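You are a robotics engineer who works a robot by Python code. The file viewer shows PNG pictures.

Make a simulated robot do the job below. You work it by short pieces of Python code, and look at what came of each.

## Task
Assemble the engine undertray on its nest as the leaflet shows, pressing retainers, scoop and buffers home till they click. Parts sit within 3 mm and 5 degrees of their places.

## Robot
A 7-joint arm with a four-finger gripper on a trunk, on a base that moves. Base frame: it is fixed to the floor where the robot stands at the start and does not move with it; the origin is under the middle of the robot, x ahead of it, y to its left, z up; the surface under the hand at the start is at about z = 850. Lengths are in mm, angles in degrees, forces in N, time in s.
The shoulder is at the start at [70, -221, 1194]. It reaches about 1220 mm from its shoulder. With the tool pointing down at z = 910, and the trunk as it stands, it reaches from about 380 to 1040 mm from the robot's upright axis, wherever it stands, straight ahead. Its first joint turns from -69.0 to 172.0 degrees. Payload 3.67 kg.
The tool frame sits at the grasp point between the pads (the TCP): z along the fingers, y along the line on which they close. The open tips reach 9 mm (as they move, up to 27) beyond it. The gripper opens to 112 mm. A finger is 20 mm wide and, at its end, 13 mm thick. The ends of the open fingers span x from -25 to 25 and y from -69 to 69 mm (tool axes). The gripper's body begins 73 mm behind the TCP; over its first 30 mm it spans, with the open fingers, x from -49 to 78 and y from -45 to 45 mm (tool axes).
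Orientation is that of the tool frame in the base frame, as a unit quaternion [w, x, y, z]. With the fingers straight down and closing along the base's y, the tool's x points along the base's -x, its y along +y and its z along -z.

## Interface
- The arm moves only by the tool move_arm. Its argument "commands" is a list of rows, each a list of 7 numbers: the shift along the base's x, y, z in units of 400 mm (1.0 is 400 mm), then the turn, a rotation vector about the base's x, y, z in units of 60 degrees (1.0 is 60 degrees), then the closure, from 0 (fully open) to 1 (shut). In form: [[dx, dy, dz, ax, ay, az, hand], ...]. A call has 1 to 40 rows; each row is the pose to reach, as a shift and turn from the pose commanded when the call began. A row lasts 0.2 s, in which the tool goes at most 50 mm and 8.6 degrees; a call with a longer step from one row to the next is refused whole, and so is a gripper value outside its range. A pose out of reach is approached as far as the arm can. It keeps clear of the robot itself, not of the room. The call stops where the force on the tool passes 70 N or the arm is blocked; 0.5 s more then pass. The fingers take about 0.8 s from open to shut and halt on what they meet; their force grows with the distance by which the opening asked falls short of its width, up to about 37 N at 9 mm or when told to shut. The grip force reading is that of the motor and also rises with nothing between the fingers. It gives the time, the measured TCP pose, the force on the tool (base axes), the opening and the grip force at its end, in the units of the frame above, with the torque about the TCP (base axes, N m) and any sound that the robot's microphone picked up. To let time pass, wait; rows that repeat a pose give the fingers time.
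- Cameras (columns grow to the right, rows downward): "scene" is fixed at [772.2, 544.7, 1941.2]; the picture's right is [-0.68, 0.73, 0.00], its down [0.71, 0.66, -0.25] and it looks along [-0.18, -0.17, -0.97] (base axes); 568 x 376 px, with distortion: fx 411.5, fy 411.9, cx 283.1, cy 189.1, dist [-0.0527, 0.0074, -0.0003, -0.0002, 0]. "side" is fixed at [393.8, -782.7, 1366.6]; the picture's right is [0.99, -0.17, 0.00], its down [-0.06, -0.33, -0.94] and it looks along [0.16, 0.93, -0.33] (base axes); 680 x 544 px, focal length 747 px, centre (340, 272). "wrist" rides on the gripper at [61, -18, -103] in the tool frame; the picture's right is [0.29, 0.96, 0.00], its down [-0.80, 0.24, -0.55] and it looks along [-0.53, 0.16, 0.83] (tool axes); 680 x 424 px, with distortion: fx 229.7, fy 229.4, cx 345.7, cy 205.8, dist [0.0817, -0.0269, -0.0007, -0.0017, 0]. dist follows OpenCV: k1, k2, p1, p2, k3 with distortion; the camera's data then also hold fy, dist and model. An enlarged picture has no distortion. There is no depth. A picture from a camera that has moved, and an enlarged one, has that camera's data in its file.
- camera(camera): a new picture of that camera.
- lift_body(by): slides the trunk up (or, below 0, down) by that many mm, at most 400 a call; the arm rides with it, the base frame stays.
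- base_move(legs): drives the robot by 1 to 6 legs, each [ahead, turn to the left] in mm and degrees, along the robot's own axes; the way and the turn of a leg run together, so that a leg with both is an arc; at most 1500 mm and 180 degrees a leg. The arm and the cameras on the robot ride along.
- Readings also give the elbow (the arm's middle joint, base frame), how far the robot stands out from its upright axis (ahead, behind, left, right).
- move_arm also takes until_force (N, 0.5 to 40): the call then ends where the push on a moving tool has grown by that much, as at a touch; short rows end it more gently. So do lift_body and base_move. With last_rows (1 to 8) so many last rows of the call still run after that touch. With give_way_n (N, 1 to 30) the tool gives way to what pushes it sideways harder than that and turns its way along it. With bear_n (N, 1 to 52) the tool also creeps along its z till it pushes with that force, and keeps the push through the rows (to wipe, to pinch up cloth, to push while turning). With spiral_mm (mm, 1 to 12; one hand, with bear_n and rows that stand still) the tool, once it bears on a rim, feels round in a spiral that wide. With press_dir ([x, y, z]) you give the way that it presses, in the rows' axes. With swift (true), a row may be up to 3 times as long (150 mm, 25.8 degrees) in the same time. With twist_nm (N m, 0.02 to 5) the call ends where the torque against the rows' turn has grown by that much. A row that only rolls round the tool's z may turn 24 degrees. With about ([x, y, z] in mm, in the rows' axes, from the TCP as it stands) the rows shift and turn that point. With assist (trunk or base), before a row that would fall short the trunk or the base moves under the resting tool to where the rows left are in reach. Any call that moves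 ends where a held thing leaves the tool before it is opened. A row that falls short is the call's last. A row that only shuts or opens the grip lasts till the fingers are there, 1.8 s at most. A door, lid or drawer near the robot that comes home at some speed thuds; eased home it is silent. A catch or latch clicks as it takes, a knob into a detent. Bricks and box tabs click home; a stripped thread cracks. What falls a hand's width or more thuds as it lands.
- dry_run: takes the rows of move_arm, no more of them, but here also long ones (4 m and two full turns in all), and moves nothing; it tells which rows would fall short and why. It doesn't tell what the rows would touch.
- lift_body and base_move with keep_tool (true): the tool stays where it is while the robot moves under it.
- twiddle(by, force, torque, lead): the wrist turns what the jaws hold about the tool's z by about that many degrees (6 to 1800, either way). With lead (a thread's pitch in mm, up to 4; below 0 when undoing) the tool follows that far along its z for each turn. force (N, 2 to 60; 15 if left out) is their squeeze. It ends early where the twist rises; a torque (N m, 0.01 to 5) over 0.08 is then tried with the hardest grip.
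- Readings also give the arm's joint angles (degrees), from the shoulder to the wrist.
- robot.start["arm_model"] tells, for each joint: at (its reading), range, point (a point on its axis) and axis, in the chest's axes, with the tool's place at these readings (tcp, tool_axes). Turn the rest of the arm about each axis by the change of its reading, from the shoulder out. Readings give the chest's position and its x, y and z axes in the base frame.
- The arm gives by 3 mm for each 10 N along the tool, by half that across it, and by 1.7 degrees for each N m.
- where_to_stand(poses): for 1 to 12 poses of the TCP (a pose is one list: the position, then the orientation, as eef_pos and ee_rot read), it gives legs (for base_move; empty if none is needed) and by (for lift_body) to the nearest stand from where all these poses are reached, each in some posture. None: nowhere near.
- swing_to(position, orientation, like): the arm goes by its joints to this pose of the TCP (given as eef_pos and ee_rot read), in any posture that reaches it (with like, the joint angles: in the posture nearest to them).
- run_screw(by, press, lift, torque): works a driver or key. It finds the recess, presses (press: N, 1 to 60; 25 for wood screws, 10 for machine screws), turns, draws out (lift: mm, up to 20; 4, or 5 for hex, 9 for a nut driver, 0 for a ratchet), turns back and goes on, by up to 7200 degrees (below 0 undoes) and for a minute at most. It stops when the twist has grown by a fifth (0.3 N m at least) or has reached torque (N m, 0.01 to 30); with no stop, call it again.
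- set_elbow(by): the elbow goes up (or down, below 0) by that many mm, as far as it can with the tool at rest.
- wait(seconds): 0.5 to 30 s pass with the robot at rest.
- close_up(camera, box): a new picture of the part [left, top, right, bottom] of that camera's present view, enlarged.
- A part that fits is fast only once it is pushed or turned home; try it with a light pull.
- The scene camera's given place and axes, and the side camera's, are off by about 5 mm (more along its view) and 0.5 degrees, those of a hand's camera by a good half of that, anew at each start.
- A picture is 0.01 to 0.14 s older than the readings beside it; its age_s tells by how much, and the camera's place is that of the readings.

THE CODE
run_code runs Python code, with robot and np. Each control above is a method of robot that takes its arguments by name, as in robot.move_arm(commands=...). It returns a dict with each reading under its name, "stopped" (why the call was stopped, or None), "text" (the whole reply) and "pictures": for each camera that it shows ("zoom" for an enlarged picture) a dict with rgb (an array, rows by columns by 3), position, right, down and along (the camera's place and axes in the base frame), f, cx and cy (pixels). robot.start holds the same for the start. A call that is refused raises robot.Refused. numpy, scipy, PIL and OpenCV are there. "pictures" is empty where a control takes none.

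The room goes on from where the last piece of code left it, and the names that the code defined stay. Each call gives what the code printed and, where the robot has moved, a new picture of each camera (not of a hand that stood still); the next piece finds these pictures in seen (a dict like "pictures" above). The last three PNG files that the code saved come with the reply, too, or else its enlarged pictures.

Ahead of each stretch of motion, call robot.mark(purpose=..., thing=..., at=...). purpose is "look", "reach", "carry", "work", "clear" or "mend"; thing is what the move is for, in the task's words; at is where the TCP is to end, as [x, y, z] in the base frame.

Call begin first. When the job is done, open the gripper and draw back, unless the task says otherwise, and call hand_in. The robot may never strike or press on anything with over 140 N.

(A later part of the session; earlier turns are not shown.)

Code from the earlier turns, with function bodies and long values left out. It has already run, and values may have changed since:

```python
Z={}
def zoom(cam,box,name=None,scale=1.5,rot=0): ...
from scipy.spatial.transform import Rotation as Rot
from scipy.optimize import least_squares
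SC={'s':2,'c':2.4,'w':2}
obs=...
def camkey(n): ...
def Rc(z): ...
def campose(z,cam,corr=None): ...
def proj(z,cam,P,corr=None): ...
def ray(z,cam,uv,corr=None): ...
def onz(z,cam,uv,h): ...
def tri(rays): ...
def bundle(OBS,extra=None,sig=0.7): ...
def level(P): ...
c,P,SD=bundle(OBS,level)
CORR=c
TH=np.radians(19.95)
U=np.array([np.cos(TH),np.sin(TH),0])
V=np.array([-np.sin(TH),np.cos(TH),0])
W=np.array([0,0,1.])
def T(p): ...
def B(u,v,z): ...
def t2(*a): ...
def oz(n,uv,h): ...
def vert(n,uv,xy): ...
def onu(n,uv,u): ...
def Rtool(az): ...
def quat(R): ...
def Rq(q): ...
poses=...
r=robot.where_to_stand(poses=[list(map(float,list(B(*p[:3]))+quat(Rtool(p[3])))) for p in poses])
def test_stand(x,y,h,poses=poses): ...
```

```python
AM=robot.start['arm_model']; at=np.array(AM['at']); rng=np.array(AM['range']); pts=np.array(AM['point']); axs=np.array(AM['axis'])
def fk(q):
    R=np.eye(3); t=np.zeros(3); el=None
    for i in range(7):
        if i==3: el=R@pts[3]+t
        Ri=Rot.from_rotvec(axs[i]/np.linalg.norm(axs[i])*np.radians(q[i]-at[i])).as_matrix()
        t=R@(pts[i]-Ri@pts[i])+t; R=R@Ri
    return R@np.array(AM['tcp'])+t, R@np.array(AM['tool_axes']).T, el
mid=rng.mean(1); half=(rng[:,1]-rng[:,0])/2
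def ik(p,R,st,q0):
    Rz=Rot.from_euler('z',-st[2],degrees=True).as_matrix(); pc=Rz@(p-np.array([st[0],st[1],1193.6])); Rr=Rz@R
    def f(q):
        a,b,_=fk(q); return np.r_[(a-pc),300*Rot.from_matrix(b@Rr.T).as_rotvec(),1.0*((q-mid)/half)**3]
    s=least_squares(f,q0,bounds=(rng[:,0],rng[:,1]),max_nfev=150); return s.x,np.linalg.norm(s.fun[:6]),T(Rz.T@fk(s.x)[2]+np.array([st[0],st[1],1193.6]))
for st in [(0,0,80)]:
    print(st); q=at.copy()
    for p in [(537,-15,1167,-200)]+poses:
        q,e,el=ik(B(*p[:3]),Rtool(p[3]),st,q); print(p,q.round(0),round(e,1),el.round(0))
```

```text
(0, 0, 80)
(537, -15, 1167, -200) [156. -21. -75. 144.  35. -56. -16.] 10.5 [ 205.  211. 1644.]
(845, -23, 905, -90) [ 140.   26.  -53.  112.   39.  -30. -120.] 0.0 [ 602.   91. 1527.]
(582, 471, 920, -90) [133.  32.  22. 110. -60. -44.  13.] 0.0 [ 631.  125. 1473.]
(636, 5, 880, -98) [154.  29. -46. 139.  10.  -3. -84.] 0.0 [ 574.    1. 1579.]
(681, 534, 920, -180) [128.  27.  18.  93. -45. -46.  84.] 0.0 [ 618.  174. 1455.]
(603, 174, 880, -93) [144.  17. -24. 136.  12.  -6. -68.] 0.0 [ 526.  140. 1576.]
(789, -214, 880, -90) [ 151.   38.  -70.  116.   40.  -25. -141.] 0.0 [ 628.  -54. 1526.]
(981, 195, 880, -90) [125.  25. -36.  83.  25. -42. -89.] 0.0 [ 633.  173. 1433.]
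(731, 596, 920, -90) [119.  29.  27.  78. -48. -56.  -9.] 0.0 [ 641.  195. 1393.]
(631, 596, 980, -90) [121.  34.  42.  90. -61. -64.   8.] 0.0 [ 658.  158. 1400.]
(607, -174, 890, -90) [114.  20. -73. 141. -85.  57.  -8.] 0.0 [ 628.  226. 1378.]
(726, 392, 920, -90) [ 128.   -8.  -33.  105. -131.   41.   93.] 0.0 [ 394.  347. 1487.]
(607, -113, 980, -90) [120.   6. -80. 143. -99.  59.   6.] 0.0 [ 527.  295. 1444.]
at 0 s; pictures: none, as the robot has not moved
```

```python
for st in [(0,375,15),(-30,380,15),(0,400,8)]:
    print(st,T(np.array([st[0],st[1],0])),test_stand(*st)); q=at.copy()
    for p in poses+[(603,174,1000,-93),(582,471,1000,-90)]:
        q,e,el=ik(B(*p[:3]),Rtool(p[3]),st,np.array([140,20,0,110,0,-30,0.])); print(p,q.round(0),round(e,1),el.round(0))
```

```text
(0, 375, 15) [127.95 352.5    0.  ] legs: [] by: 0.0
(845, -23, 905, -90) [121.  44.  38. 102. -72. -59. -52.] 0.0 [ 495. -251. 1366.]
(582, 471, 920, -90) [109.   8.  68. 124. -84. -63.  16.] 0.0 [ 669.   47. 1353.]
(636, 5, 880, -98) [139.  42.  13. 131. -83. -40. -25.] 0.0 [ 435. -237. 1466.]
(681, 534, 920, -180) [107.   3.  69. 108. -79. -66.  95.] 0.0 [ 680.   92. 1332.]
(603, 174, 880, -93) [124.  35.  37. 137. -92. -49.  -2.] 0.0 [ 534. -183. 1417.]
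(789, -214, 880, -90) [130.  55.  22.  99. -70. -55. -71.] 0.0 [ 399. -314. 1365.]
(981, 195, 880, -90) [109.  19.  47.  81. -63. -60. -48.] 0.0 [ 645.  -63. 1330.]
(731, 596, 920, -90) [103.  -3.  71.  95. -78. -70.  -1.] 0.0 [ 689.  143. 1298.]
(631, 596, 980, -90) [110.  -3.  75. 107. -75. -70.  10.] 0.0 [ 672.  143. 1360.]
(607, -174, 890, -90) [147.  26. -20. 125. -32. -17. -96.] 0.0 [ 438. -138. 1561.]
(726, 392, 920, -90) [112.  16.  60. 113. -78. -61.  -6.] 0.0 [ 645.  -24. 1370.]
(607, -113, 980, -90) [ 156.   17.  -18.  130.  -19.  -23. -101.] 0.0 [ 395.  -59. 1630.]
(603, 174, 1000, -93) [124.  47.  57. 138. -80. -69.  -9.] 0.0 [ 472. -259. 1387.]
(582, 471, 1000, -90) [117.   9.  72. 124. -74. -65.  12.] 0.0 [ 641.   35. 1416.]
(-30, 380, 15) [101.46 367.43   0.  ] legs: [] by: 0.0
(845, -23, 905, -90) [119.  43.  39.  97. -70. -59. -56.] 0.0 [ 479. -229. 1361.]
(582, 471, 920, -90) [110.  10.  66. 123. -83. -63.  12.] 0.0 [ 637.   45. 1359.]
(636, 5, 880, -98) [122.  62.  40. 127. -91. -64. -28.] 0.0 [ 355. -325. 1310.]
(681, 534, 920, -180) [107.   4.  67. 106. -78. -65.  91.] 0.0 [ 652.   94. 1335.]
(603, 174, 880, -93) [122.  38.  39. 134. -90. -52.  -7.] 0.0 [ 499. -191. 1398.]
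(789, -214, 880, -90) [127.  54.  24.  94. -68. -56. -74.] 0.0 [ 389. -293. 1358.]
(981, 195, 880, -90) [108.  19.  47.  75. -61. -61. -52.] 0.0 [ 624.  -41. 1321.]
(731, 596, 920, -90) [103.  -2.  70.  94. -77. -70.  -4.] 0.0 [ 662.  147. 1301.]
(631, 596, 980, -90) [110.  -1.  74. 106. -74. -69.   6.] 0.0 [ 645.  143. 1363.]
(607, -174, 890, -90) [146.  27. -19. 121. -31. -20. -96.] 0.0 [ 415. -133. 1551.]
(726, 392, 920, -90) [113.  16.  59. 111. -76. -60. -10.] 0.0 [ 616.  -17. 1371.]
(607, -113, 980, -90) [ 155.   19.  -18.  126.  -20.  -25. -101.] 0.0 [ 377.  -56. 1621.]
(603, 174, 1000, -93) [124.  48.  56. 135. -79. -69. -13.] 0.0 [ 441. -249. 1385.]
(582, 471, 1000, -90) [117.  11.  70. 123. -74. -65.   8.] 0.0 [ 610.   32. 1417.]
(0, 400, 8) [136.48 376.     0.  ] legs: [] by: -100.0
(845, -23, 905, -90) [118.  37.  41.  98. -69. -58. -56.] 0.0 [ 482. -223. 1372.]
(582, 471, 920, -90) [108.   4.  70. 124. -85. -65.  13.] 0.0 [ 647.   38. 1341.]
(636, 5, 880, -98) [123.  52.  37. 128. -89. -58. -28.] 0.0 [ 367. -306. 1352.]
(681, 534, 920, -180) [105.  -1.  71. 107. -81. -68.  92.] 0.0 [ 662.   86. 1316.]
(603, 174, 880, -93) [121.  32.  42. 135. -91. -51.  -7.] 0.0 [ 502. -187. 1403.]
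(789, -214, 880, -90) [122.  50.  31.  95. -69. -57. -74.] 0.0 [ 387. -296. 1353.]
(981, 195, 880, -90) [106.  14.  52.  77. -65. -62. -50.] 0.0 [ 626.  -55. 1310.]
(731, 596, 920, -90) [101.  -7.  74.  95. -80. -72.  -3.] 0.0 [ 673.  139. 1282.]
(631, 596, 980, -90) [109.  -7.  77. 107. -76. -71.   8.] 0.0 [ 656.  139. 1350.]
(607, -174, 890, -90) [144.  27. -11. 121. -42. -22. -88.] 0.0 [ 398. -157. 1545.]
(726, 392, 920, -90) [110.  11.  63. 112. -78. -62.  -9.] 0.0 [ 623.  -25. 1359.]
(607, -113, 980, -90) [133.  72.  43. 126. -84. -78. -53.] 0.0 [ 207. -364. 1298.]
(603, 174, 1000, -93) [123.  41.  58. 136. -78. -67. -14.] 0.0 [ 440. -242. 1402.]
(582, 471, 1000, -90) [116.   6.  74. 124. -75. -66.   9.] 0.0 [ 619.   30. 1410.]
at 0 s; pictures: scene, wrist, side
```

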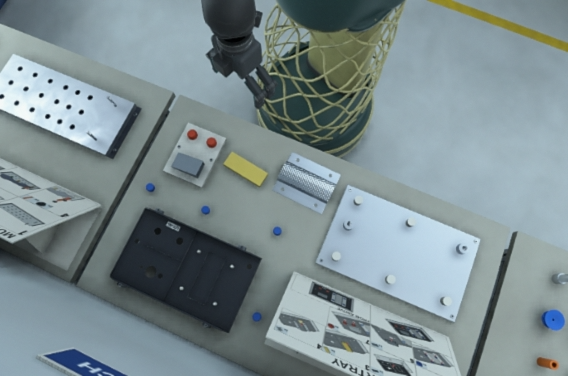

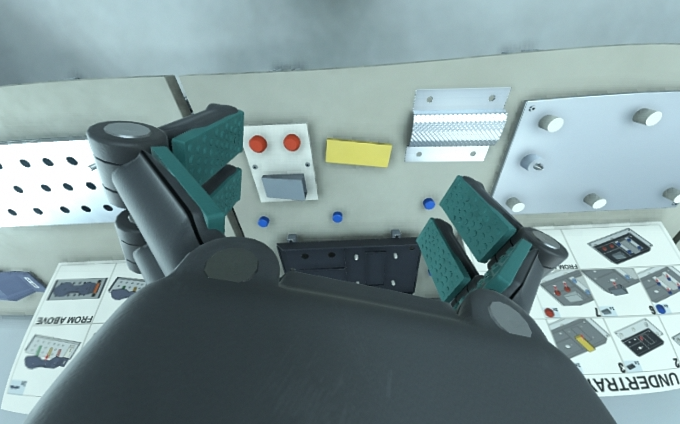

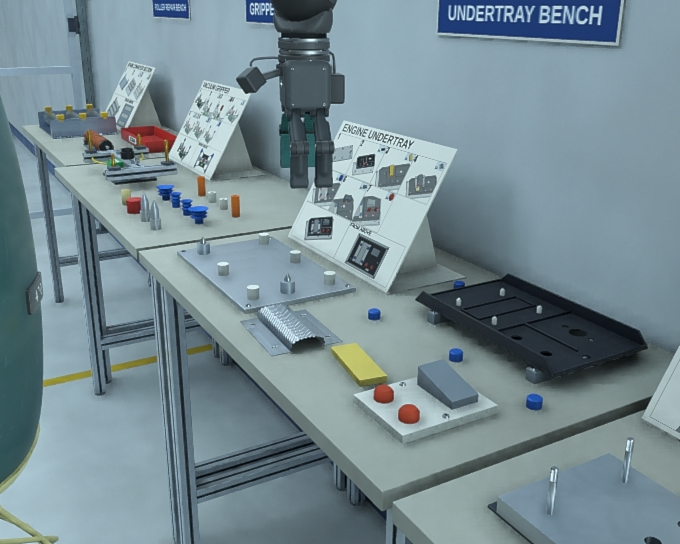

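```python
def show(r):
    global last
    last=r
    R=Rq(r['ee_rot']); x=R[:,0]; az=np.degrees(np.arctan2(x@V,x@U))
    print('t',r['clock'],'T',T(np.array(r['eef_pos'])),'az %.2f'%az,'lean',np.degrees(T(R[:,2])[:2]),'F',T(np.array(r['ft_force'])),'M',T(np.array(r['wrist_torque'])),'open',r['opening'],'grip',r['grasp_force'],'stop',r['stopped'])
    known=('clock','eef_pos','ee_rot','ft_force','wrist_torque','opening','grasp_force','joint angles','elbow','trunk travel','robot x','stands out','chest')
    ex=[l for l in r['text'].split('\n') if l.strip() and not l.startswith(known)]
    if ex: print('   ',ex)
    return r
robot.mark(purpose='reach',thing='undertray',at=[419,675,1167])
r=show(robot.base_move(legs=[[0,94.5],[381,0],[0,-79.5]])); print(r['text'])
```

```text
t 9.7 T [ 617.68  509.42 1165.4 ] az 177.07 lean [0.02 0.11] F [-0.8   0.72 -0.9 ] M [-0.   -0.01 -0.02] open 112.0 grip 0.1 stop None
clock: 9.7
eef_pos: [406.8, 689.6, 1165.4]
ee_rot: [0.0, -0.148, 0.989, 0.001]
ft_force: [-1.0, 0.4, -0.9]
wrist_torque: [0.0, -0.01, -0.02]
opening: 112.0
grasp_force: 0.1
joint angles: [160.7, -6.8, 44.8, 112.2, -11.5, -49.8, 51.9]
elbow: [259.7, 329.2, 1668.3]
trunk travel left (down, up): [-642.0, 198.0]
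robot x, y, heading: [-30.7, 376.7, 16.7]
stands out: [579.0, 280.0, 300.0, 300.0]
chest position: [-32.8, 380.7, 1194.8]
chest axes: [[0.9567, 0.2912, -0.0001], [-0.2912, 0.9567, 0.0002], [0.0002, -0.0001, 1.0]]
at 10 s; pictures: scene, wrist, side
```

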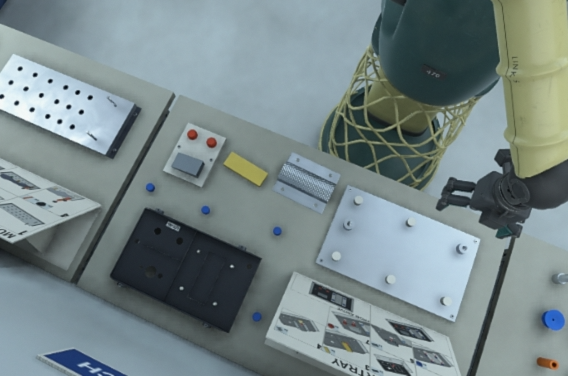

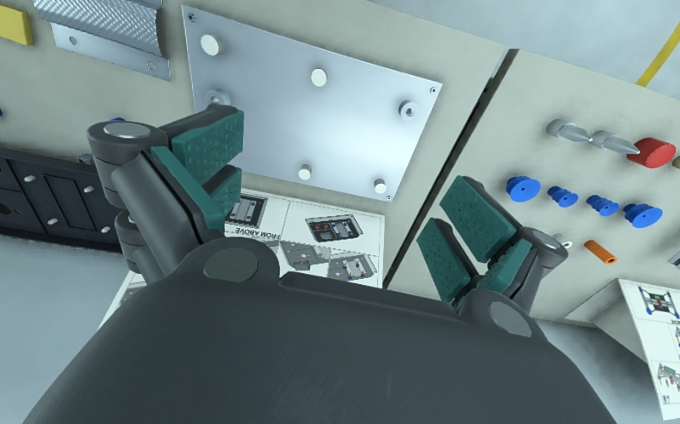

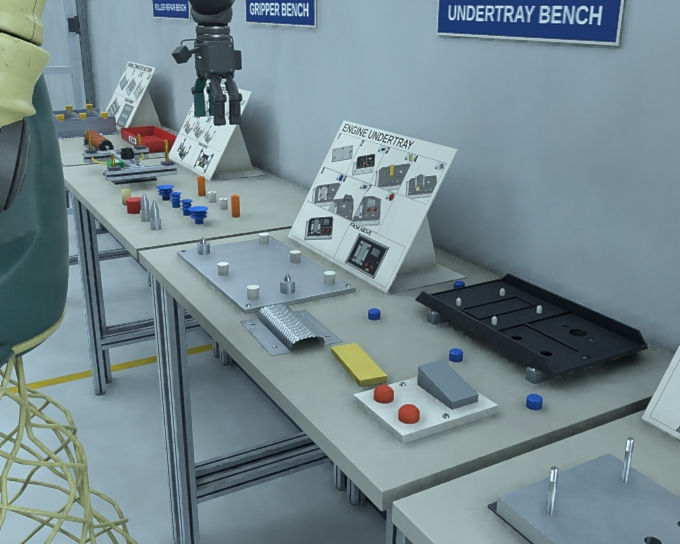

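```python
zoom('wrist',[175,0,455,210],'w_n1',2)
zoom('wrist',[0,0,200,240],'w_n2',2)
zoom('side',[305,165,400,235],'l4',2)
for n in ['w_n1','w_n2']:
    for k in P:
        uv=proj(Z[n],'wrist',P[k])*2
        if 0<uv[0]<1360 and 0<uv[1]<848: print(n,k,uv.round(0))
```

```text
w_n1 nbFR [243. 641.]
w_n1 nbNL [1171.  361.]
w_n1 nbNR [200.  86.]
w_n1 npFL [954. 759.]
w_n1 npFM [636. 700.]
w_n1 npFR [293. 626.]
w_n1 npNM [702. 309.]
w_n1 npNR [270. 191.]
w_n1 pinL [1081.  454.]
w_n1 pinR [263. 414.]
w_n1 shFL [ 41. 275.]
w_n2 R2 [ 72. 413.]
w_n2 R3 [515. 462.]
w_n2 R4 [674. 812.]
w_n2 bhL [111. 602.]
w_n2 nbFR [808. 569.]
w_n2 nbNR [772.  98.]
w_n2 npFM [1141.  619.]
w_n2 npFR [850. 556.]
w_n2 npNM [1197.  287.]
w_n2 npNR [831. 186.]
w_n2 phL [503. 657.]
w_n2 pinR [825. 376.]
w_n2 rbNL [403. 580.]
w_n2 scB [137. 740.]
w_n2 scM [190. 748.]
w_n2 scS [ 81. 730.]
w_n2 shFL [637. 258.]
w_n2 shFR [382. 178.]
w_n2 stFL [471. 817.]
w_n2 stFM [298. 788.]
w_n2 stNL [417. 681.]
w_n2 stNM [222. 645.]
at 10 s; pictures: w_n1.png, w_n2.png, l4.png
```

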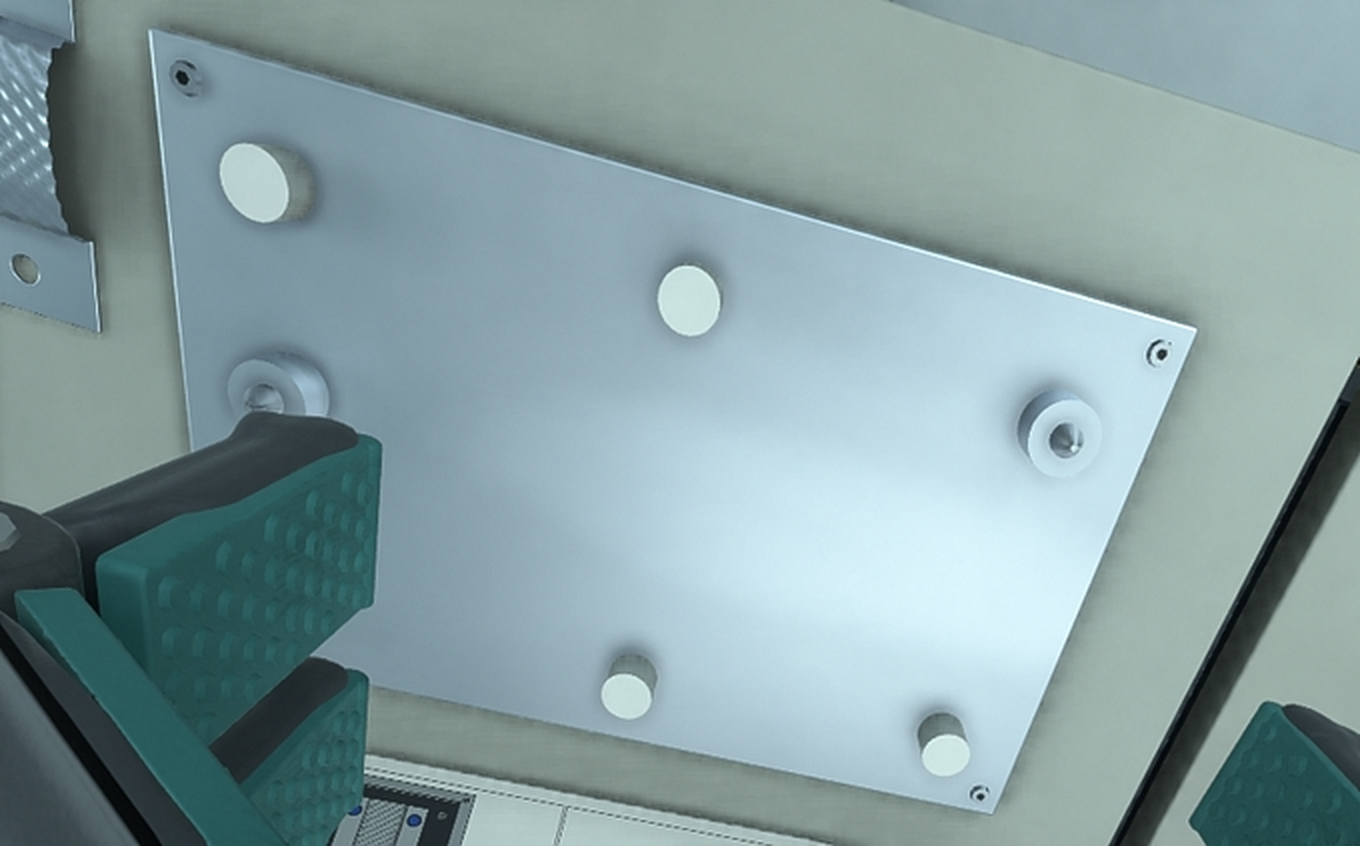

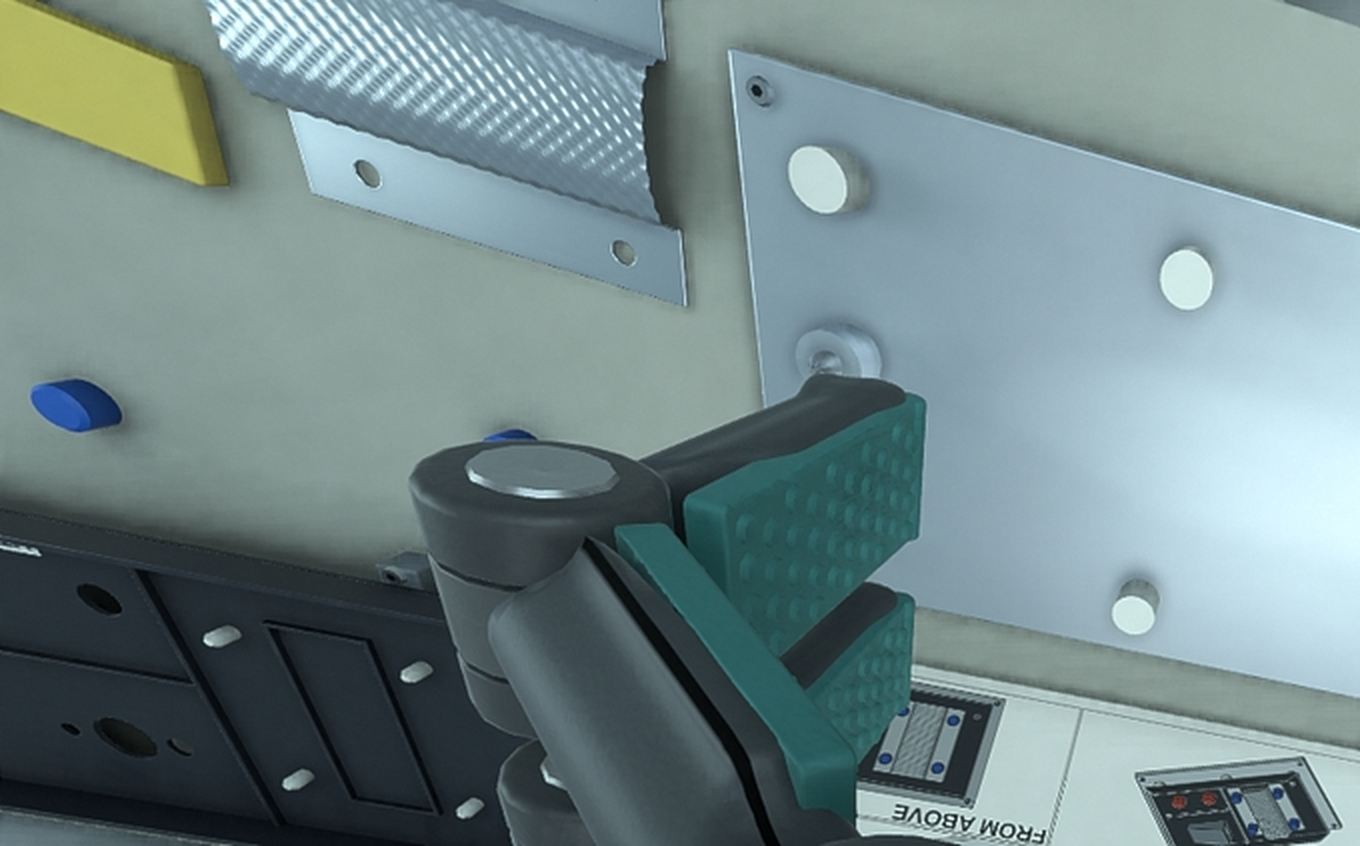

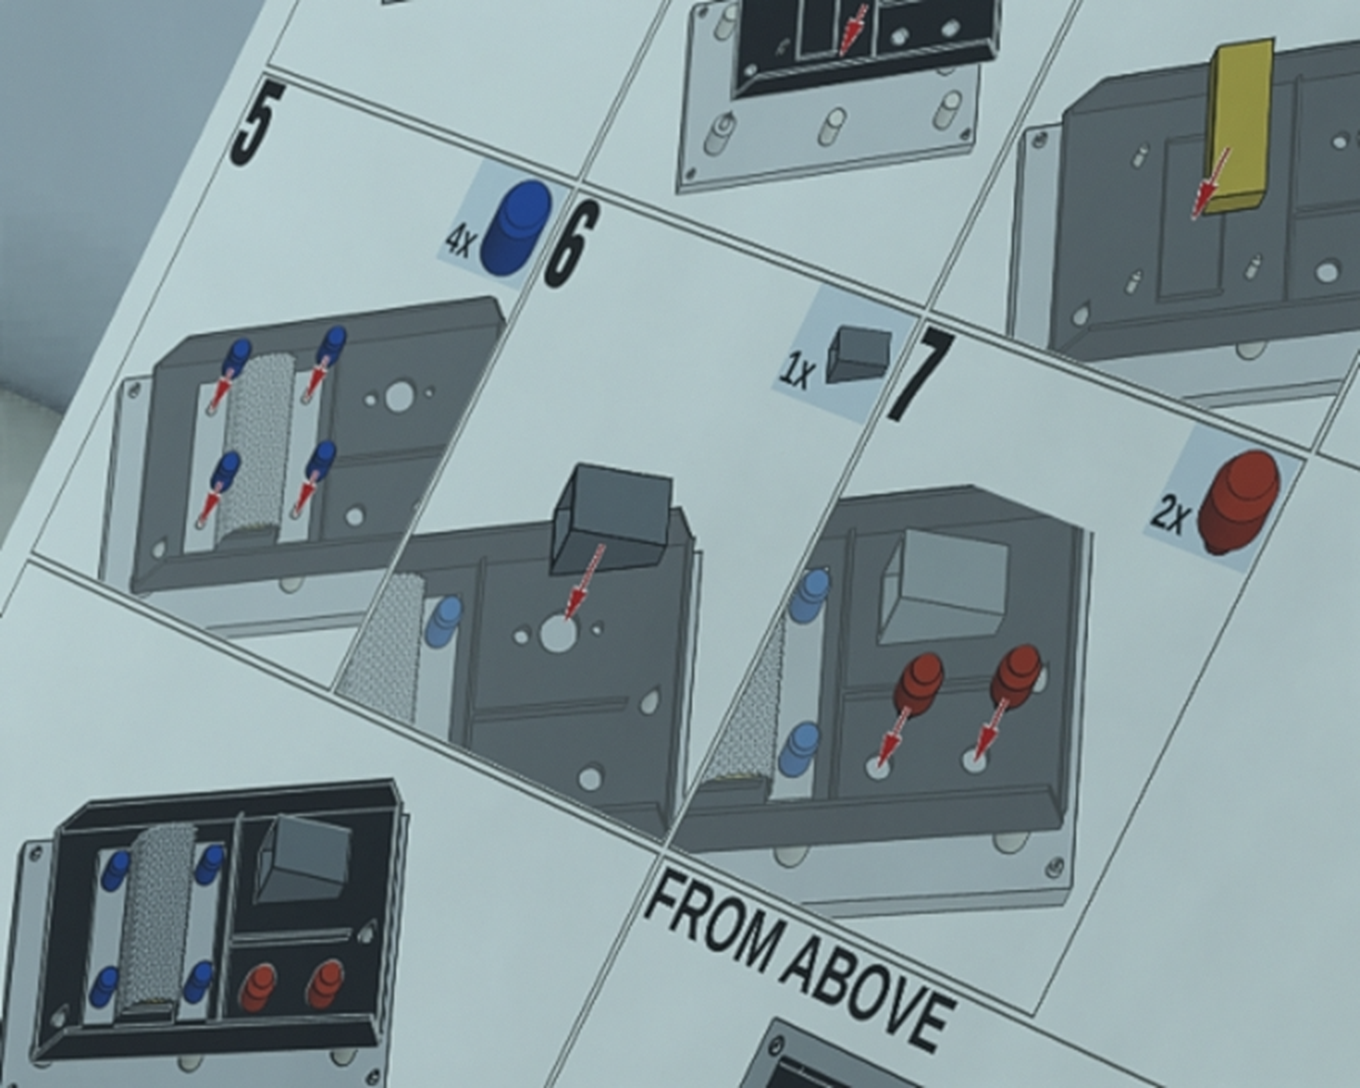

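```python
obs['w_n1']={'nbNR':(182,78),'nbNL':(1162,354),'nbFL':(981,796),'npNR':(254,182),'npNM':(689,300),'npFM':(626,696),'npFL':(945,754),'pinL':(1072,446),'shFL':(25,269)}
obs['w_n2']={'nbNR':(756,90),'npNR':(818,179),'npNM':(1186,279),'npFM':(1133,614),'shFL':(623,252),'shFR':(367,174),'R2':(56,407),'bhL':(99,599),'scB':(126,737),'scM':(180,746),'scS':(70,729),'rbNL':(391,576),'stNM':(208,640),'stNL':(406,677),'stFM':(288,785),'stFL':(462,813)}
from scipy.interpolate import PchipInterpolator
def cl(op): return float(np.clip(1-op/112,0,1))
HAND=[0.0]
def rounded(pts,rad):
    out=[pts[0]]
    for i in range(1,len(pts)-1):
        a,b,c_=pts[i-1],pts[i],pts[i+1]
        la,lc=np.linalg.norm(a-b),np.linalg.norm(c_-b)
        d=min(rad,la*(0.6 if i==1 else 0.5),lc*(0.95 if i==len(pts)-2 else 0.5))
        p0=b+(a-b)/la*d; p2=b+(c_-b)/lc*d
        out+=[(1-t)**2*p0+2*t*(1-t)*b+t*t*p2 for t in np.linspace(0,1,12)]
    out.append(pts[-1]); return np.array(out)
def plan(way,az=None,hand=None,step=42,R=None,rad=60,turn=(0,1),hspan=(0,0.8),hold=0,nmin=2):
    p0=np.array(last['eef_pos']); R0=Rq(last['ee_rot'])
    pts=rounded([p0]+[B(*w) for w in way],rad)
    s=np.r_[0,np.cumsum(np.linalg.norm(np.diff(pts,axis=0),axis=1))]; L=max(s[-1],1e-6)
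    Rt=R if R is not None else (Rtool(az) if az is not None else R0)
    rv=np.degrees(Rot.from_matrix(Rt@R0.T).as_rotvec()); h0=HAND[0]; h1=h0 if hand is None else hand
    for n in range(nmin,41):
        w=np.minimum(1,np.minimum(np.arange(1,n+1),np.arange(n,0,-1))/3.0); f=np.cumsum(w)/w.sum()
        pp=np.array([np.interp(f*L,s,pts[:,k]) for k in range(3)]).T
        fr=np.clip((f-turn[0])/(turn[1]-turn[0]),0,1)
        if np.diff(np.r_[0,f]).max()*L<=step and np.diff(np.r_[0,fr]).max()*np.linalg.norm(rv)<=8.3: break
    fh=np.clip((f-hspan[0])/(hspan[1]-hspan[0]),0,1)
    rows=[[*map(float,(pp[i]-p0)/400),*map(float,rv*fr[i]/60),float(h0+(h1-h0)*fh[i])] for i in range(n)]
    return rows+[rows[-1]]*hold
def go(way,az=None,hand=None,step=42,R=None,rad=60,turn=(0,1),hspan=(0,0.8),hold=0,nmin=2,**kw):
    rows=plan(way,az,hand,step,R,rad,turn,hspan,hold,nmin)
    r=robot.move_arm(commands=rows,**kw); HAND[0]=rows[-1][6]; return show(r)
def mark(p,thing,w): robot.mark(purpose=p,thing=thing,at=[round(float(x),1) for x in B(*w)])
print(robot.dry_run(commands=plan([(845,-23,960)],az=-90,hand=cl(30)))['text'])
mark('reach','undertray',(845,-23,960))
r=go([(845,-23,960)],az=-90,hand=cl(30)); print(r['joint angles'],r['elbow'],r['chest position'],r['robot x, y, heading'])
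```

```text
every row is in reach
t 14.2 T [845.67 -22.49 961.4 ] az -90.25 lean [-0.07  0.09] F [ 0.96  0.29 -0.5 ] M [ 0.    0.01 -0.02] open 30.1 grip 0.1 stop None
    ["joints allow a turn about the tool's z of: [310.0, -110.0]"]
[130.7, 39.7, 26.7, 98.7, -59.4, -55.8, -60.8] [511.3, -17.5, 1436.0] [-30.9, 380.2, 1194.0] [-30.7, 376.7, 16.8]
at 14 s; pictures: scene, wrist, side
```

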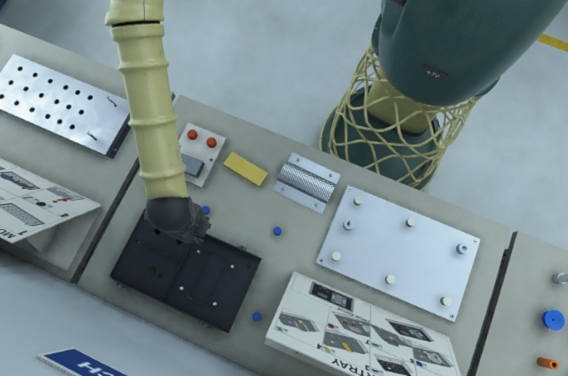

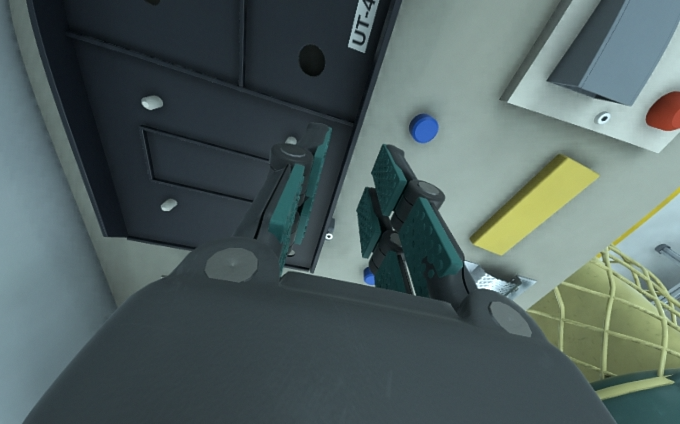

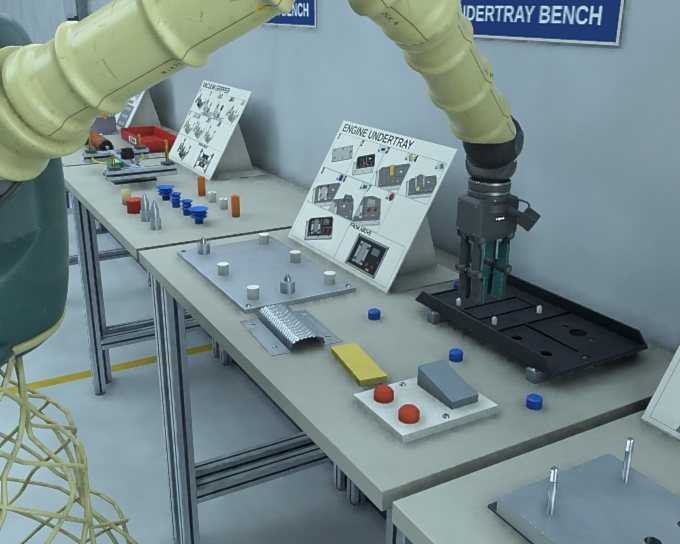

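```python
zoom('wrist',[120,20,450,280],'w_t1',2)
zoom('wrist',[390,30,680,270],'w_t2',2)
zoom('side',[440,255,540,345],'s_f1',2)
def pred(ns):
  for n in ns:
    o=[]
    for k in P:
        p,R=campose(Z[n],camkey(n))
        if (P[k]-p)@R[:,2]<0: continue
        uv=proj(Z[n],camkey(n),P[k])*SC[n[0]]
        if 0<uv[0]<1360 and 0<uv[1]<Z[n]['rgb'].shape[0]*SC[n[0]]: o.append('%s(%d,%d)'%(k,*uv.round(0)))
    print(n,' '.join(o))
pred(['w_t1','w_t2'])
POSE={'t1':last}
```

```text
w_t1 R2(1108,344) R3(941,841) R4(370,800) bhL(731,116) phL(663,750) rbNL(793,694) shFR(1219,816) stFL(264,602) stFM(209,267) stNL(614,678) stNM(655,393)
w_t2 B2(1206,296) R2(327,343) hbL(924,310) hcFL(598,247) hcNL(1106,429)
at 14 s; pictures: w_t1.png, w_t2.png, s_f1.png
```

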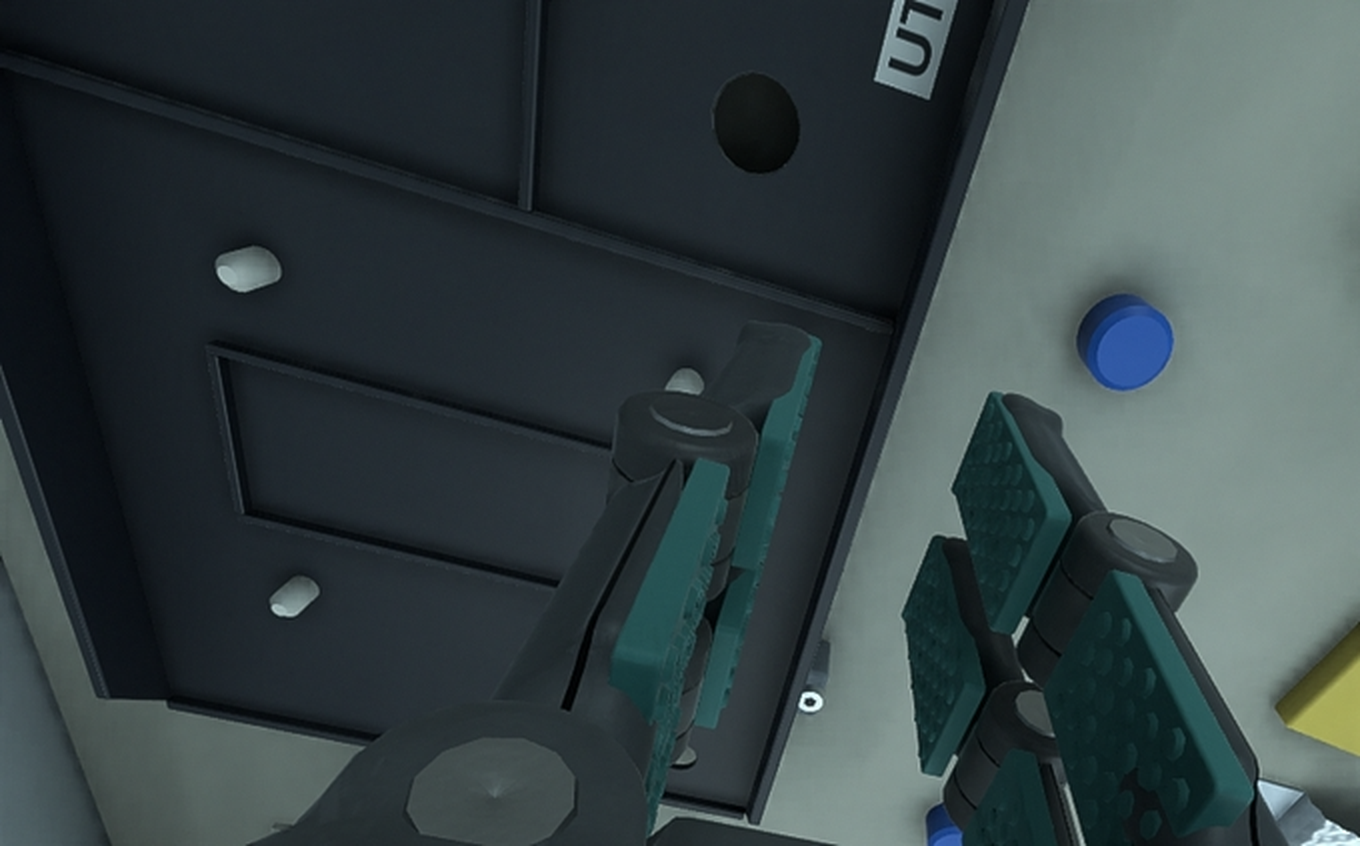

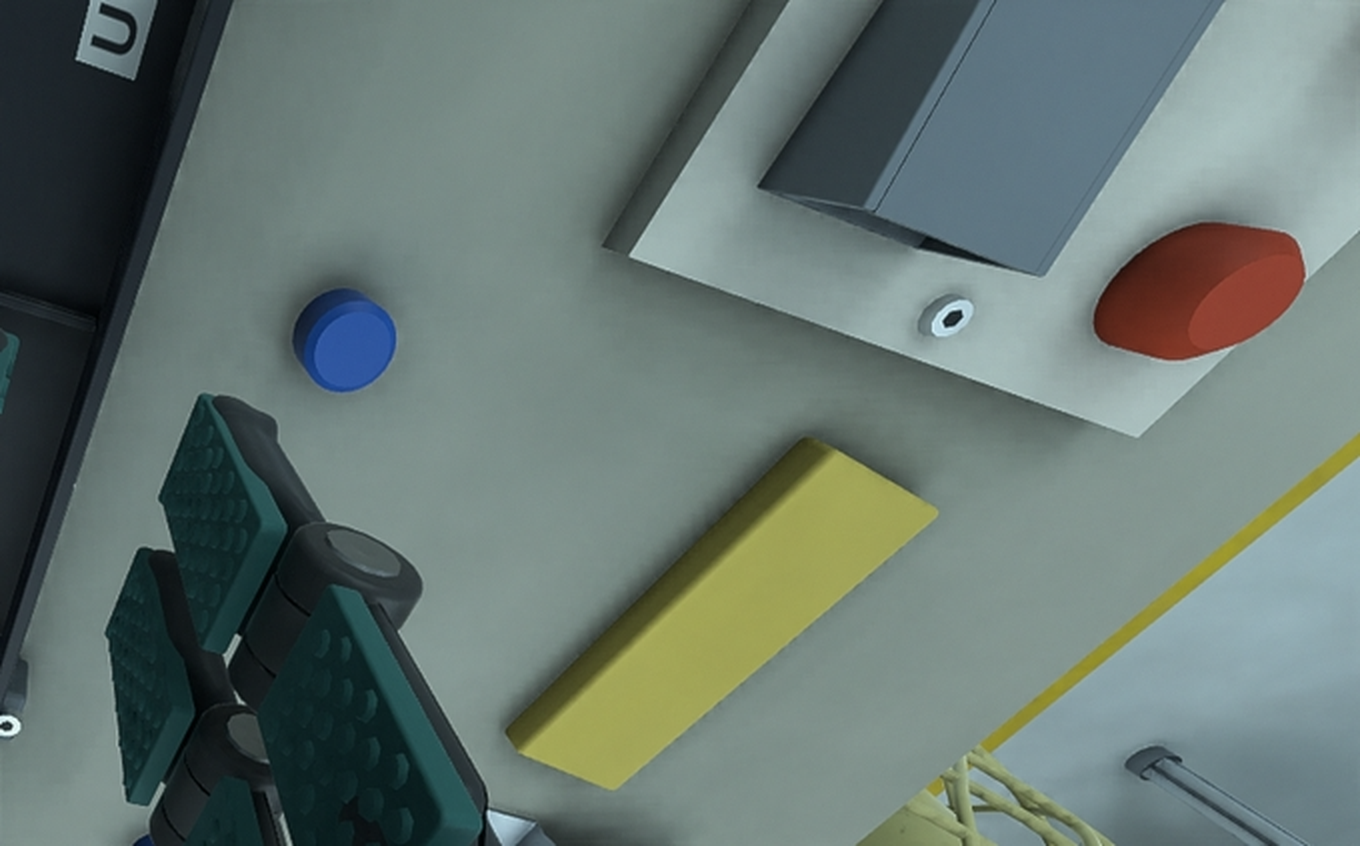

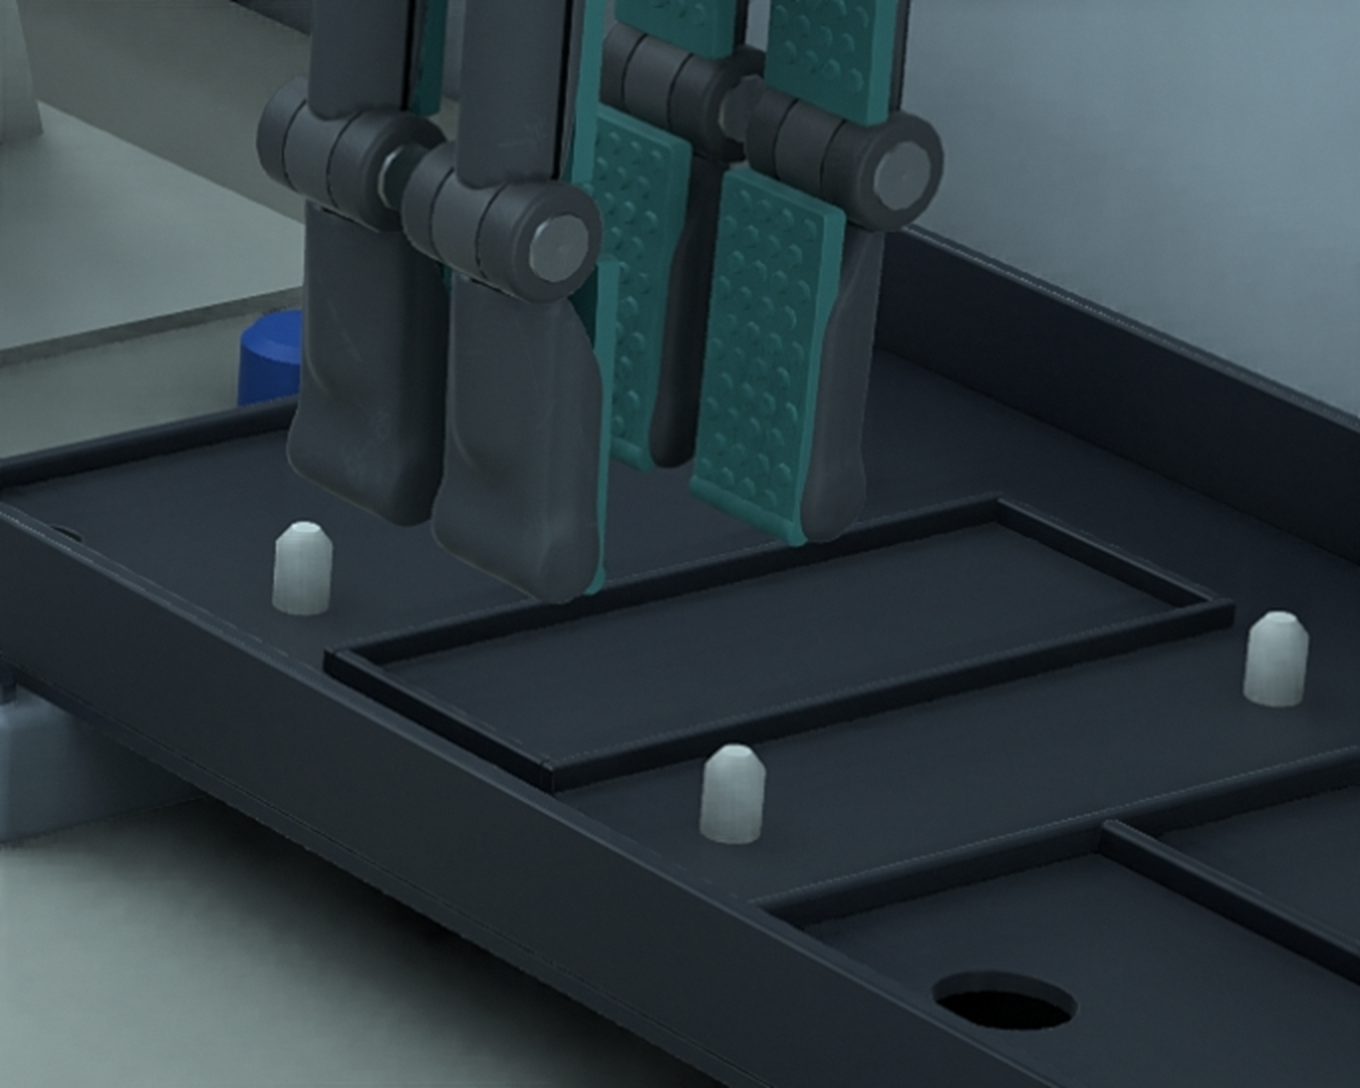

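```python
obs['w_t1']={'R2':(1127,350),'bhL':(756,124),'rbNL':(811,703),'stFL':(279,610),'stFM':(226,274),'capP':(1143,540),'capM':(692,411),'tipP':(995,394),'tipM':(819,339),'ribT':(526,209),'pkFR':(213,350),'pkFL':(240,520)}
obs['w_t2']={'R2':(348,349),'B2':(1243,302),'hbL':(953,317),'hcFL':(630,257),'hcNL':(1138,437),'scHF':(866,208),'scHN':(1043,276)}
obs['s_f1']={'capP':(560,247),'capM':(905,177),'tipP':(601,591),'tipM':(797,544),'stNL':(305,526),'stNM':(735,749),'stFM':(1279,616),'ribT':(1109,822),'pkFR':(1223,602),'pkFL':(1000,497)}
obs['s_holder'].update({'scHN':(620,280),'scHF':(836,219)}); obs['c_parts'].update({'scHN':(422,323),'scHF':(377,420)})
from scipy.sparse import lil_matrix
VIEWOFF={}
def vkey(z): return tuple(np.round(z['position'],0))
START=vkey(Z['w_a'])
def campose(z,cam,corr=None,off=None):
    c=(corr or CORR)[cam]; R=Rc(z)
    p=np.array(z['position'])+R@c[:3]; R=R@Rot.from_rotvec(np.radians(c[3:])).as_matrix()
    if off is not None: p=p+off[:3]; R=Rot.from_rotvec(np.radians(off[3:])).as_matrix()@R
    return p,R
def proj(z,cam,P,corr=None,off=None):
    p,R=campose(z,cam,corr,off); q=(np.asarray(P,float)-p)@R
    return np.stack([z['cx']+z['f']*q[...,0]/q[...,2], z['cy']+z.get('fy',z['f'])*q[...,1]/q[...,2]],-1)
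def bundle(extra=None,sig=0.5,verbose=True):
    OBS=[(n,k,np.array(uv)/SC[n[0]]) for n,o in obs.items() for k,uv in o.items()]
    seenby={}
    for n,k,uv in OBS: seenby.setdefault(k,set()).add(vkey(Z[n]))
    names=sorted(k for k in seenby if len(seenby[k])>1)
    P0=np.array([tri([ray(Z[n],camkey(n),uv) for n,kk,uv in OBS if kk==k]) for k in names])
    idx={k:i for i,k in enumerate(names)}
    groups={}
    for n,k,uv in OBS:
        if k in idx: groups.setdefault(n,[]).append((idx[k],uv))
    groups={n:(np.array([g[0] for g in G]),np.array([g[1] for g in G])) for n,G in groups.items()}
    views=sorted({vkey(Z[n]) for n in groups if n[0]=='w'}); nv=len(views)
    pri={'side':np.array([4,4,6,.3,.3,.3]),'scene':np.array([4,4,6,.3,.3,.3]),'wrist':np.array([1.7,1.7,2.7,.18,.18,.18])}
    def unpack(x): return {'side':x[:6],'scene':x[6:12],'wrist':x[12:18]},{v:x[18+6*i:24+6*i] for i,v in enumerate(views)},x[18+6*nv:].reshape(-1,3)
    def res(x):
        c,o,P=unpack(x); r=[((proj(Z[n],camkey(n),P[I],c,o.get(vkey(Z[n])))-Uv)/sig).ravel() for n,(I,Uv) in groups.items()]
        r+= [c[k]/pri[k] for k in c]
        r+= [o[v]/(np.array([5,5,.6,.1,.1,.3]) if v==START else np.array([.5,.5,.5,.1,.1,.1])) for v in o]
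        if extra: r.append(np.array(extra({k:P[i] for k,i in idx.items()},o)))
        return np.concatenate(r)
    s=least_squares(res,np.r_[CORR['side'],CORR['scene'],CORR['wrist'],np.concatenate([VIEWOFF.get(v,np.zeros(6)) for v in views]),P0.ravel()],loss='soft_l1',f_scale=2,max_nfev=30)
    c,o,P=unpack(s.x)
    cov=np.linalg.inv(s.jac.T@s.jac); sd=np.sqrt(np.diag(cov))
    for n,(I,Uv) in groups.items():
        e=proj(Z[n],camkey(n),P[I],c,o.get(vkey(Z[n])))-Uv
        bad=[(names[i],np.round(ee,1)) for i,ee in zip(I,e) if np.linalg.norm(ee)>3*sig]
        if bad: print(n,'rms',np.sqrt((e**2).mean()).round(2),bad)
    print(c); print('sd',sd[:18])
    for v in o: print([n for n in groups if vkey(Z[n])==v][0],T(o[v][:3]),o[v][3:])
    VIEWOFF.update(o)
    return c,{k:P[i] for k,i in idx.items()},{k:sd[18+6*nv+3*i:21+6*nv+3*i] for k,i in idx.items()}
def intool(p,r,o=None):
    return Rq(r['ee_rot']).T@(p-np.array(r['eef_pos'])-(0 if o is None else o[:3]))
def extra1(P,o):
    r=level(P); of=o[vkey(Z['w_t1'])]
    a,b,c_,d=[intool(P[k],POSE['t1'],of) for k in ('capP','capM','tipP','tipM')]
    r+=[(a[1]+b[1])/2/0.3,(c_[1]+d[1])/2/0.4,((c_[0]+d[0])/2-24.5)/0.7,((c_[2]+d[2])/2-26.5)/0.8]
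    return r
c,P,SD=bundle(extra1); CORR=c
for k in P: print(k,T(P[k]),SD[k])
for k in ('capP','capM','tipP','tipM'): print(k,intool(P[k],POSE['t1'],VIEWOFF[vkey(Z['w_t1'])]))
```

```text
s_shield rms 0.41 [('R3', array([0. , 1.6]))]
w_t1 rms 0.79 [('R2', array([1.5, 0.9])), ('stFM', array([0.5, 1.5])), ('tipP', array([-0.4, -1.6])), ('tipM', array([-0.5, -1.7])), ('pkFL', array([-0.6, -1.4]))]
{'side': array([-1.43, -2.1 ,  2.02, -0.14,  0.07, -0.44]), 'scene': array([-5.26, -5.72,  8.16,  0.28, -0.41, -0.2 ]), 'wrist': array([-0.01,  0.97, -3.07, -0.29, -0.06, -0.02])}
sd [1.81 1.2  2.34 0.04 0.08 0.05 2.01 2.37 1.66 0.12 0.1  0.08 0.33 0.63 0.85 0.08 0.08 0.09]
w_n1 [ 0.02  0.04 -0.06] [ 0.06 -0.05  0.02]
w_a [ 0.68 -0.06  0.36] [-0.03  0.04  0.06]
w_t1 [ 0.03  0.02 -0.17] [ 0.05  0.01 -0.03]
B1 [ 605.31 -173.75  878.08] [0.69 1.05 0.93]
B2 [ 605.24 -113.79  878.15] [0.63 0.97 0.92]
R1 [ 786.08 -213.8   865.03] [0.74 1.01 0.93]
R2 [781.96 -46.77 864.98] [0.55 0.78 0.92]
R3 [756.89 151.81 865.19] [0.5  0.69 0.94]
R4 [976.27 192.42 864.99] [0.68 0.77 0.94]
bhL [884.43 -69.18 873.51] [0.61 0.76 0.94]
bhR [ 884.45 -134.11  873.55] [0.71 0.9  0.94]
capM [873.75 -48.56 983.37] [0.56 0.72 0.89]
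capP [817.47 -48.01 983.36] [0.53 0.73 0.88]
hbL [649.9  -94.21 865.55] [0.6  0.91 0.92]
hbR [ 649.91 -194.08  865.68] [0.69 1.04 0.94]
hcFL [729.77 -83.94 863.11] [0.62 0.85 1.03]
hcFR [ 729.52 -203.81  862.67] [0.7  1.02 0.95]
hcNL [575.03 -84.45 861.93] [0.64 0.98 0.94]
hcNR [ 575.55 -204.04  862.15] [0.74 1.18 0.98]
nbFL [781.45 643.49 863.77] [0.96 0.99 1.55]
nbFR [781.9  287.18 863.19] [0.55 0.75 0.94]
nbNL [575.77 643.28 863.09] [0.94 0.95 0.96]
nbNR [576.48 287.08 863.24] [0.6  0.73 0.93]
npFL [753.62 613.06 882.27] [0.86 0.88 0.95]
npFM [758.8  465.28 882.31] [0.69 0.68 0.94]
npFR [759.01 317.76 882.36] [0.58 0.71 0.94]
npNM [599.   464.94 882.26] [0.72 0.72 0.94]
npNR [599.23 317.05 882.23] [0.6  0.69 0.92]
phL [871.29 124.07 873.61] [0.66 0.74 0.95]
phR [ 929.13 -171.93  873.58] [0.78 0.94 0.94]
pinL [610.6  612.24 896.86] [0.88 0.91 1.04]
pinR [668.98 317.13 897.19] [0.58 0.78 0.96]
pkFL [1002.43   62.54  876.62] [0.78 1.24 1.05]
pkFR [1000.93   13.88  877.43] [0.73 0.88 0.98]
rbNL [833.18  85.85 873.87] [0.55 0.67 0.97]
rbNR [ 833.79 -158.96  873.65] [0.71 0.94 0.97]
ribT [929.09 -39.82 878.42] [0.63 0.76 0.94]
scB [ 984.38 -101.67  873.52] [0.76 0.85 0.95]
scHF [ 711.55 -104.2   892.18] [0.59 0.87 0.91]
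scHN [ 667.36 -104.38  891.59] [0.6  0.91 0.91]
scM [984.06 -73.88 873.57] [0.74 0.83 0.94]
scS [ 984.46 -129.77  873.59] [0.78 0.88 0.95]
shFL [651.37 218.08 852.53] [0.52 0.69 0.92]
shFR [645.76 118.16 852.39] [0.52 0.76 0.92]
shNL [557.53 222.95 852.51] [0.59 0.82 0.94]
shNR [552.07 123.4  852.52] [0.59 0.85 0.93]
stFL [989.29  85.39 885.42] [0.65 0.7  0.96]
stFM [989.3   -8.67 885.61] [0.67 0.75 0.93]
stNL [889.42  85.17 885.54] [0.54 0.68 0.92]
stNM [889.33  -8.72 885.69] [0.58 0.75 0.92]
tipM [861.55 -47.13 934.64] [0.56 0.73 0.89]
tipP [829.55 -46.58 934.11] [0.54 0.73 0.88]
capP [ 25.63  28.14 -22.15]
capM [ 25.93 -28.14 -22.22]
tipP [24.23 16.01 27.09]
tipM [ 24.64 -15.98  26.53]
at 14 s; pictures: none, as the robot has not moved
```

```python
print('wall top edges',[T(oz('w_t1',a,894.5)) for a in [(1028,0),(1008,0),(880,430),(868,430),(776,760)]])
mark('reach','undertray',(840.8,-10,902))
r=go([(840.8,-10,930),(840.8,-10,902)],az=-90,step=20,rad=20)
```

```text
wall top edges [array([ 839.83, -103.04,  894.5 ]), array([ 843.22, -102.04,  894.5 ]), array([841.46, -19.24, 894.5 ]), array([844.16, -18.43, 894.5 ]), array([840.81,  93.71, 894.5 ])]
t 16.5 T [840.71  -9.2  899.5 ] az -89.75 lean [-0.16  0.03] F [0.1  0.28 1.2 ] M [ 0.    0.   -0.03] open 30.1 grip 0.0 stop None
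    ["joints allow a turn about the tool's z of: [310.0, -120.0]"]
at 17 s; pictures: scene, wrist, side
```

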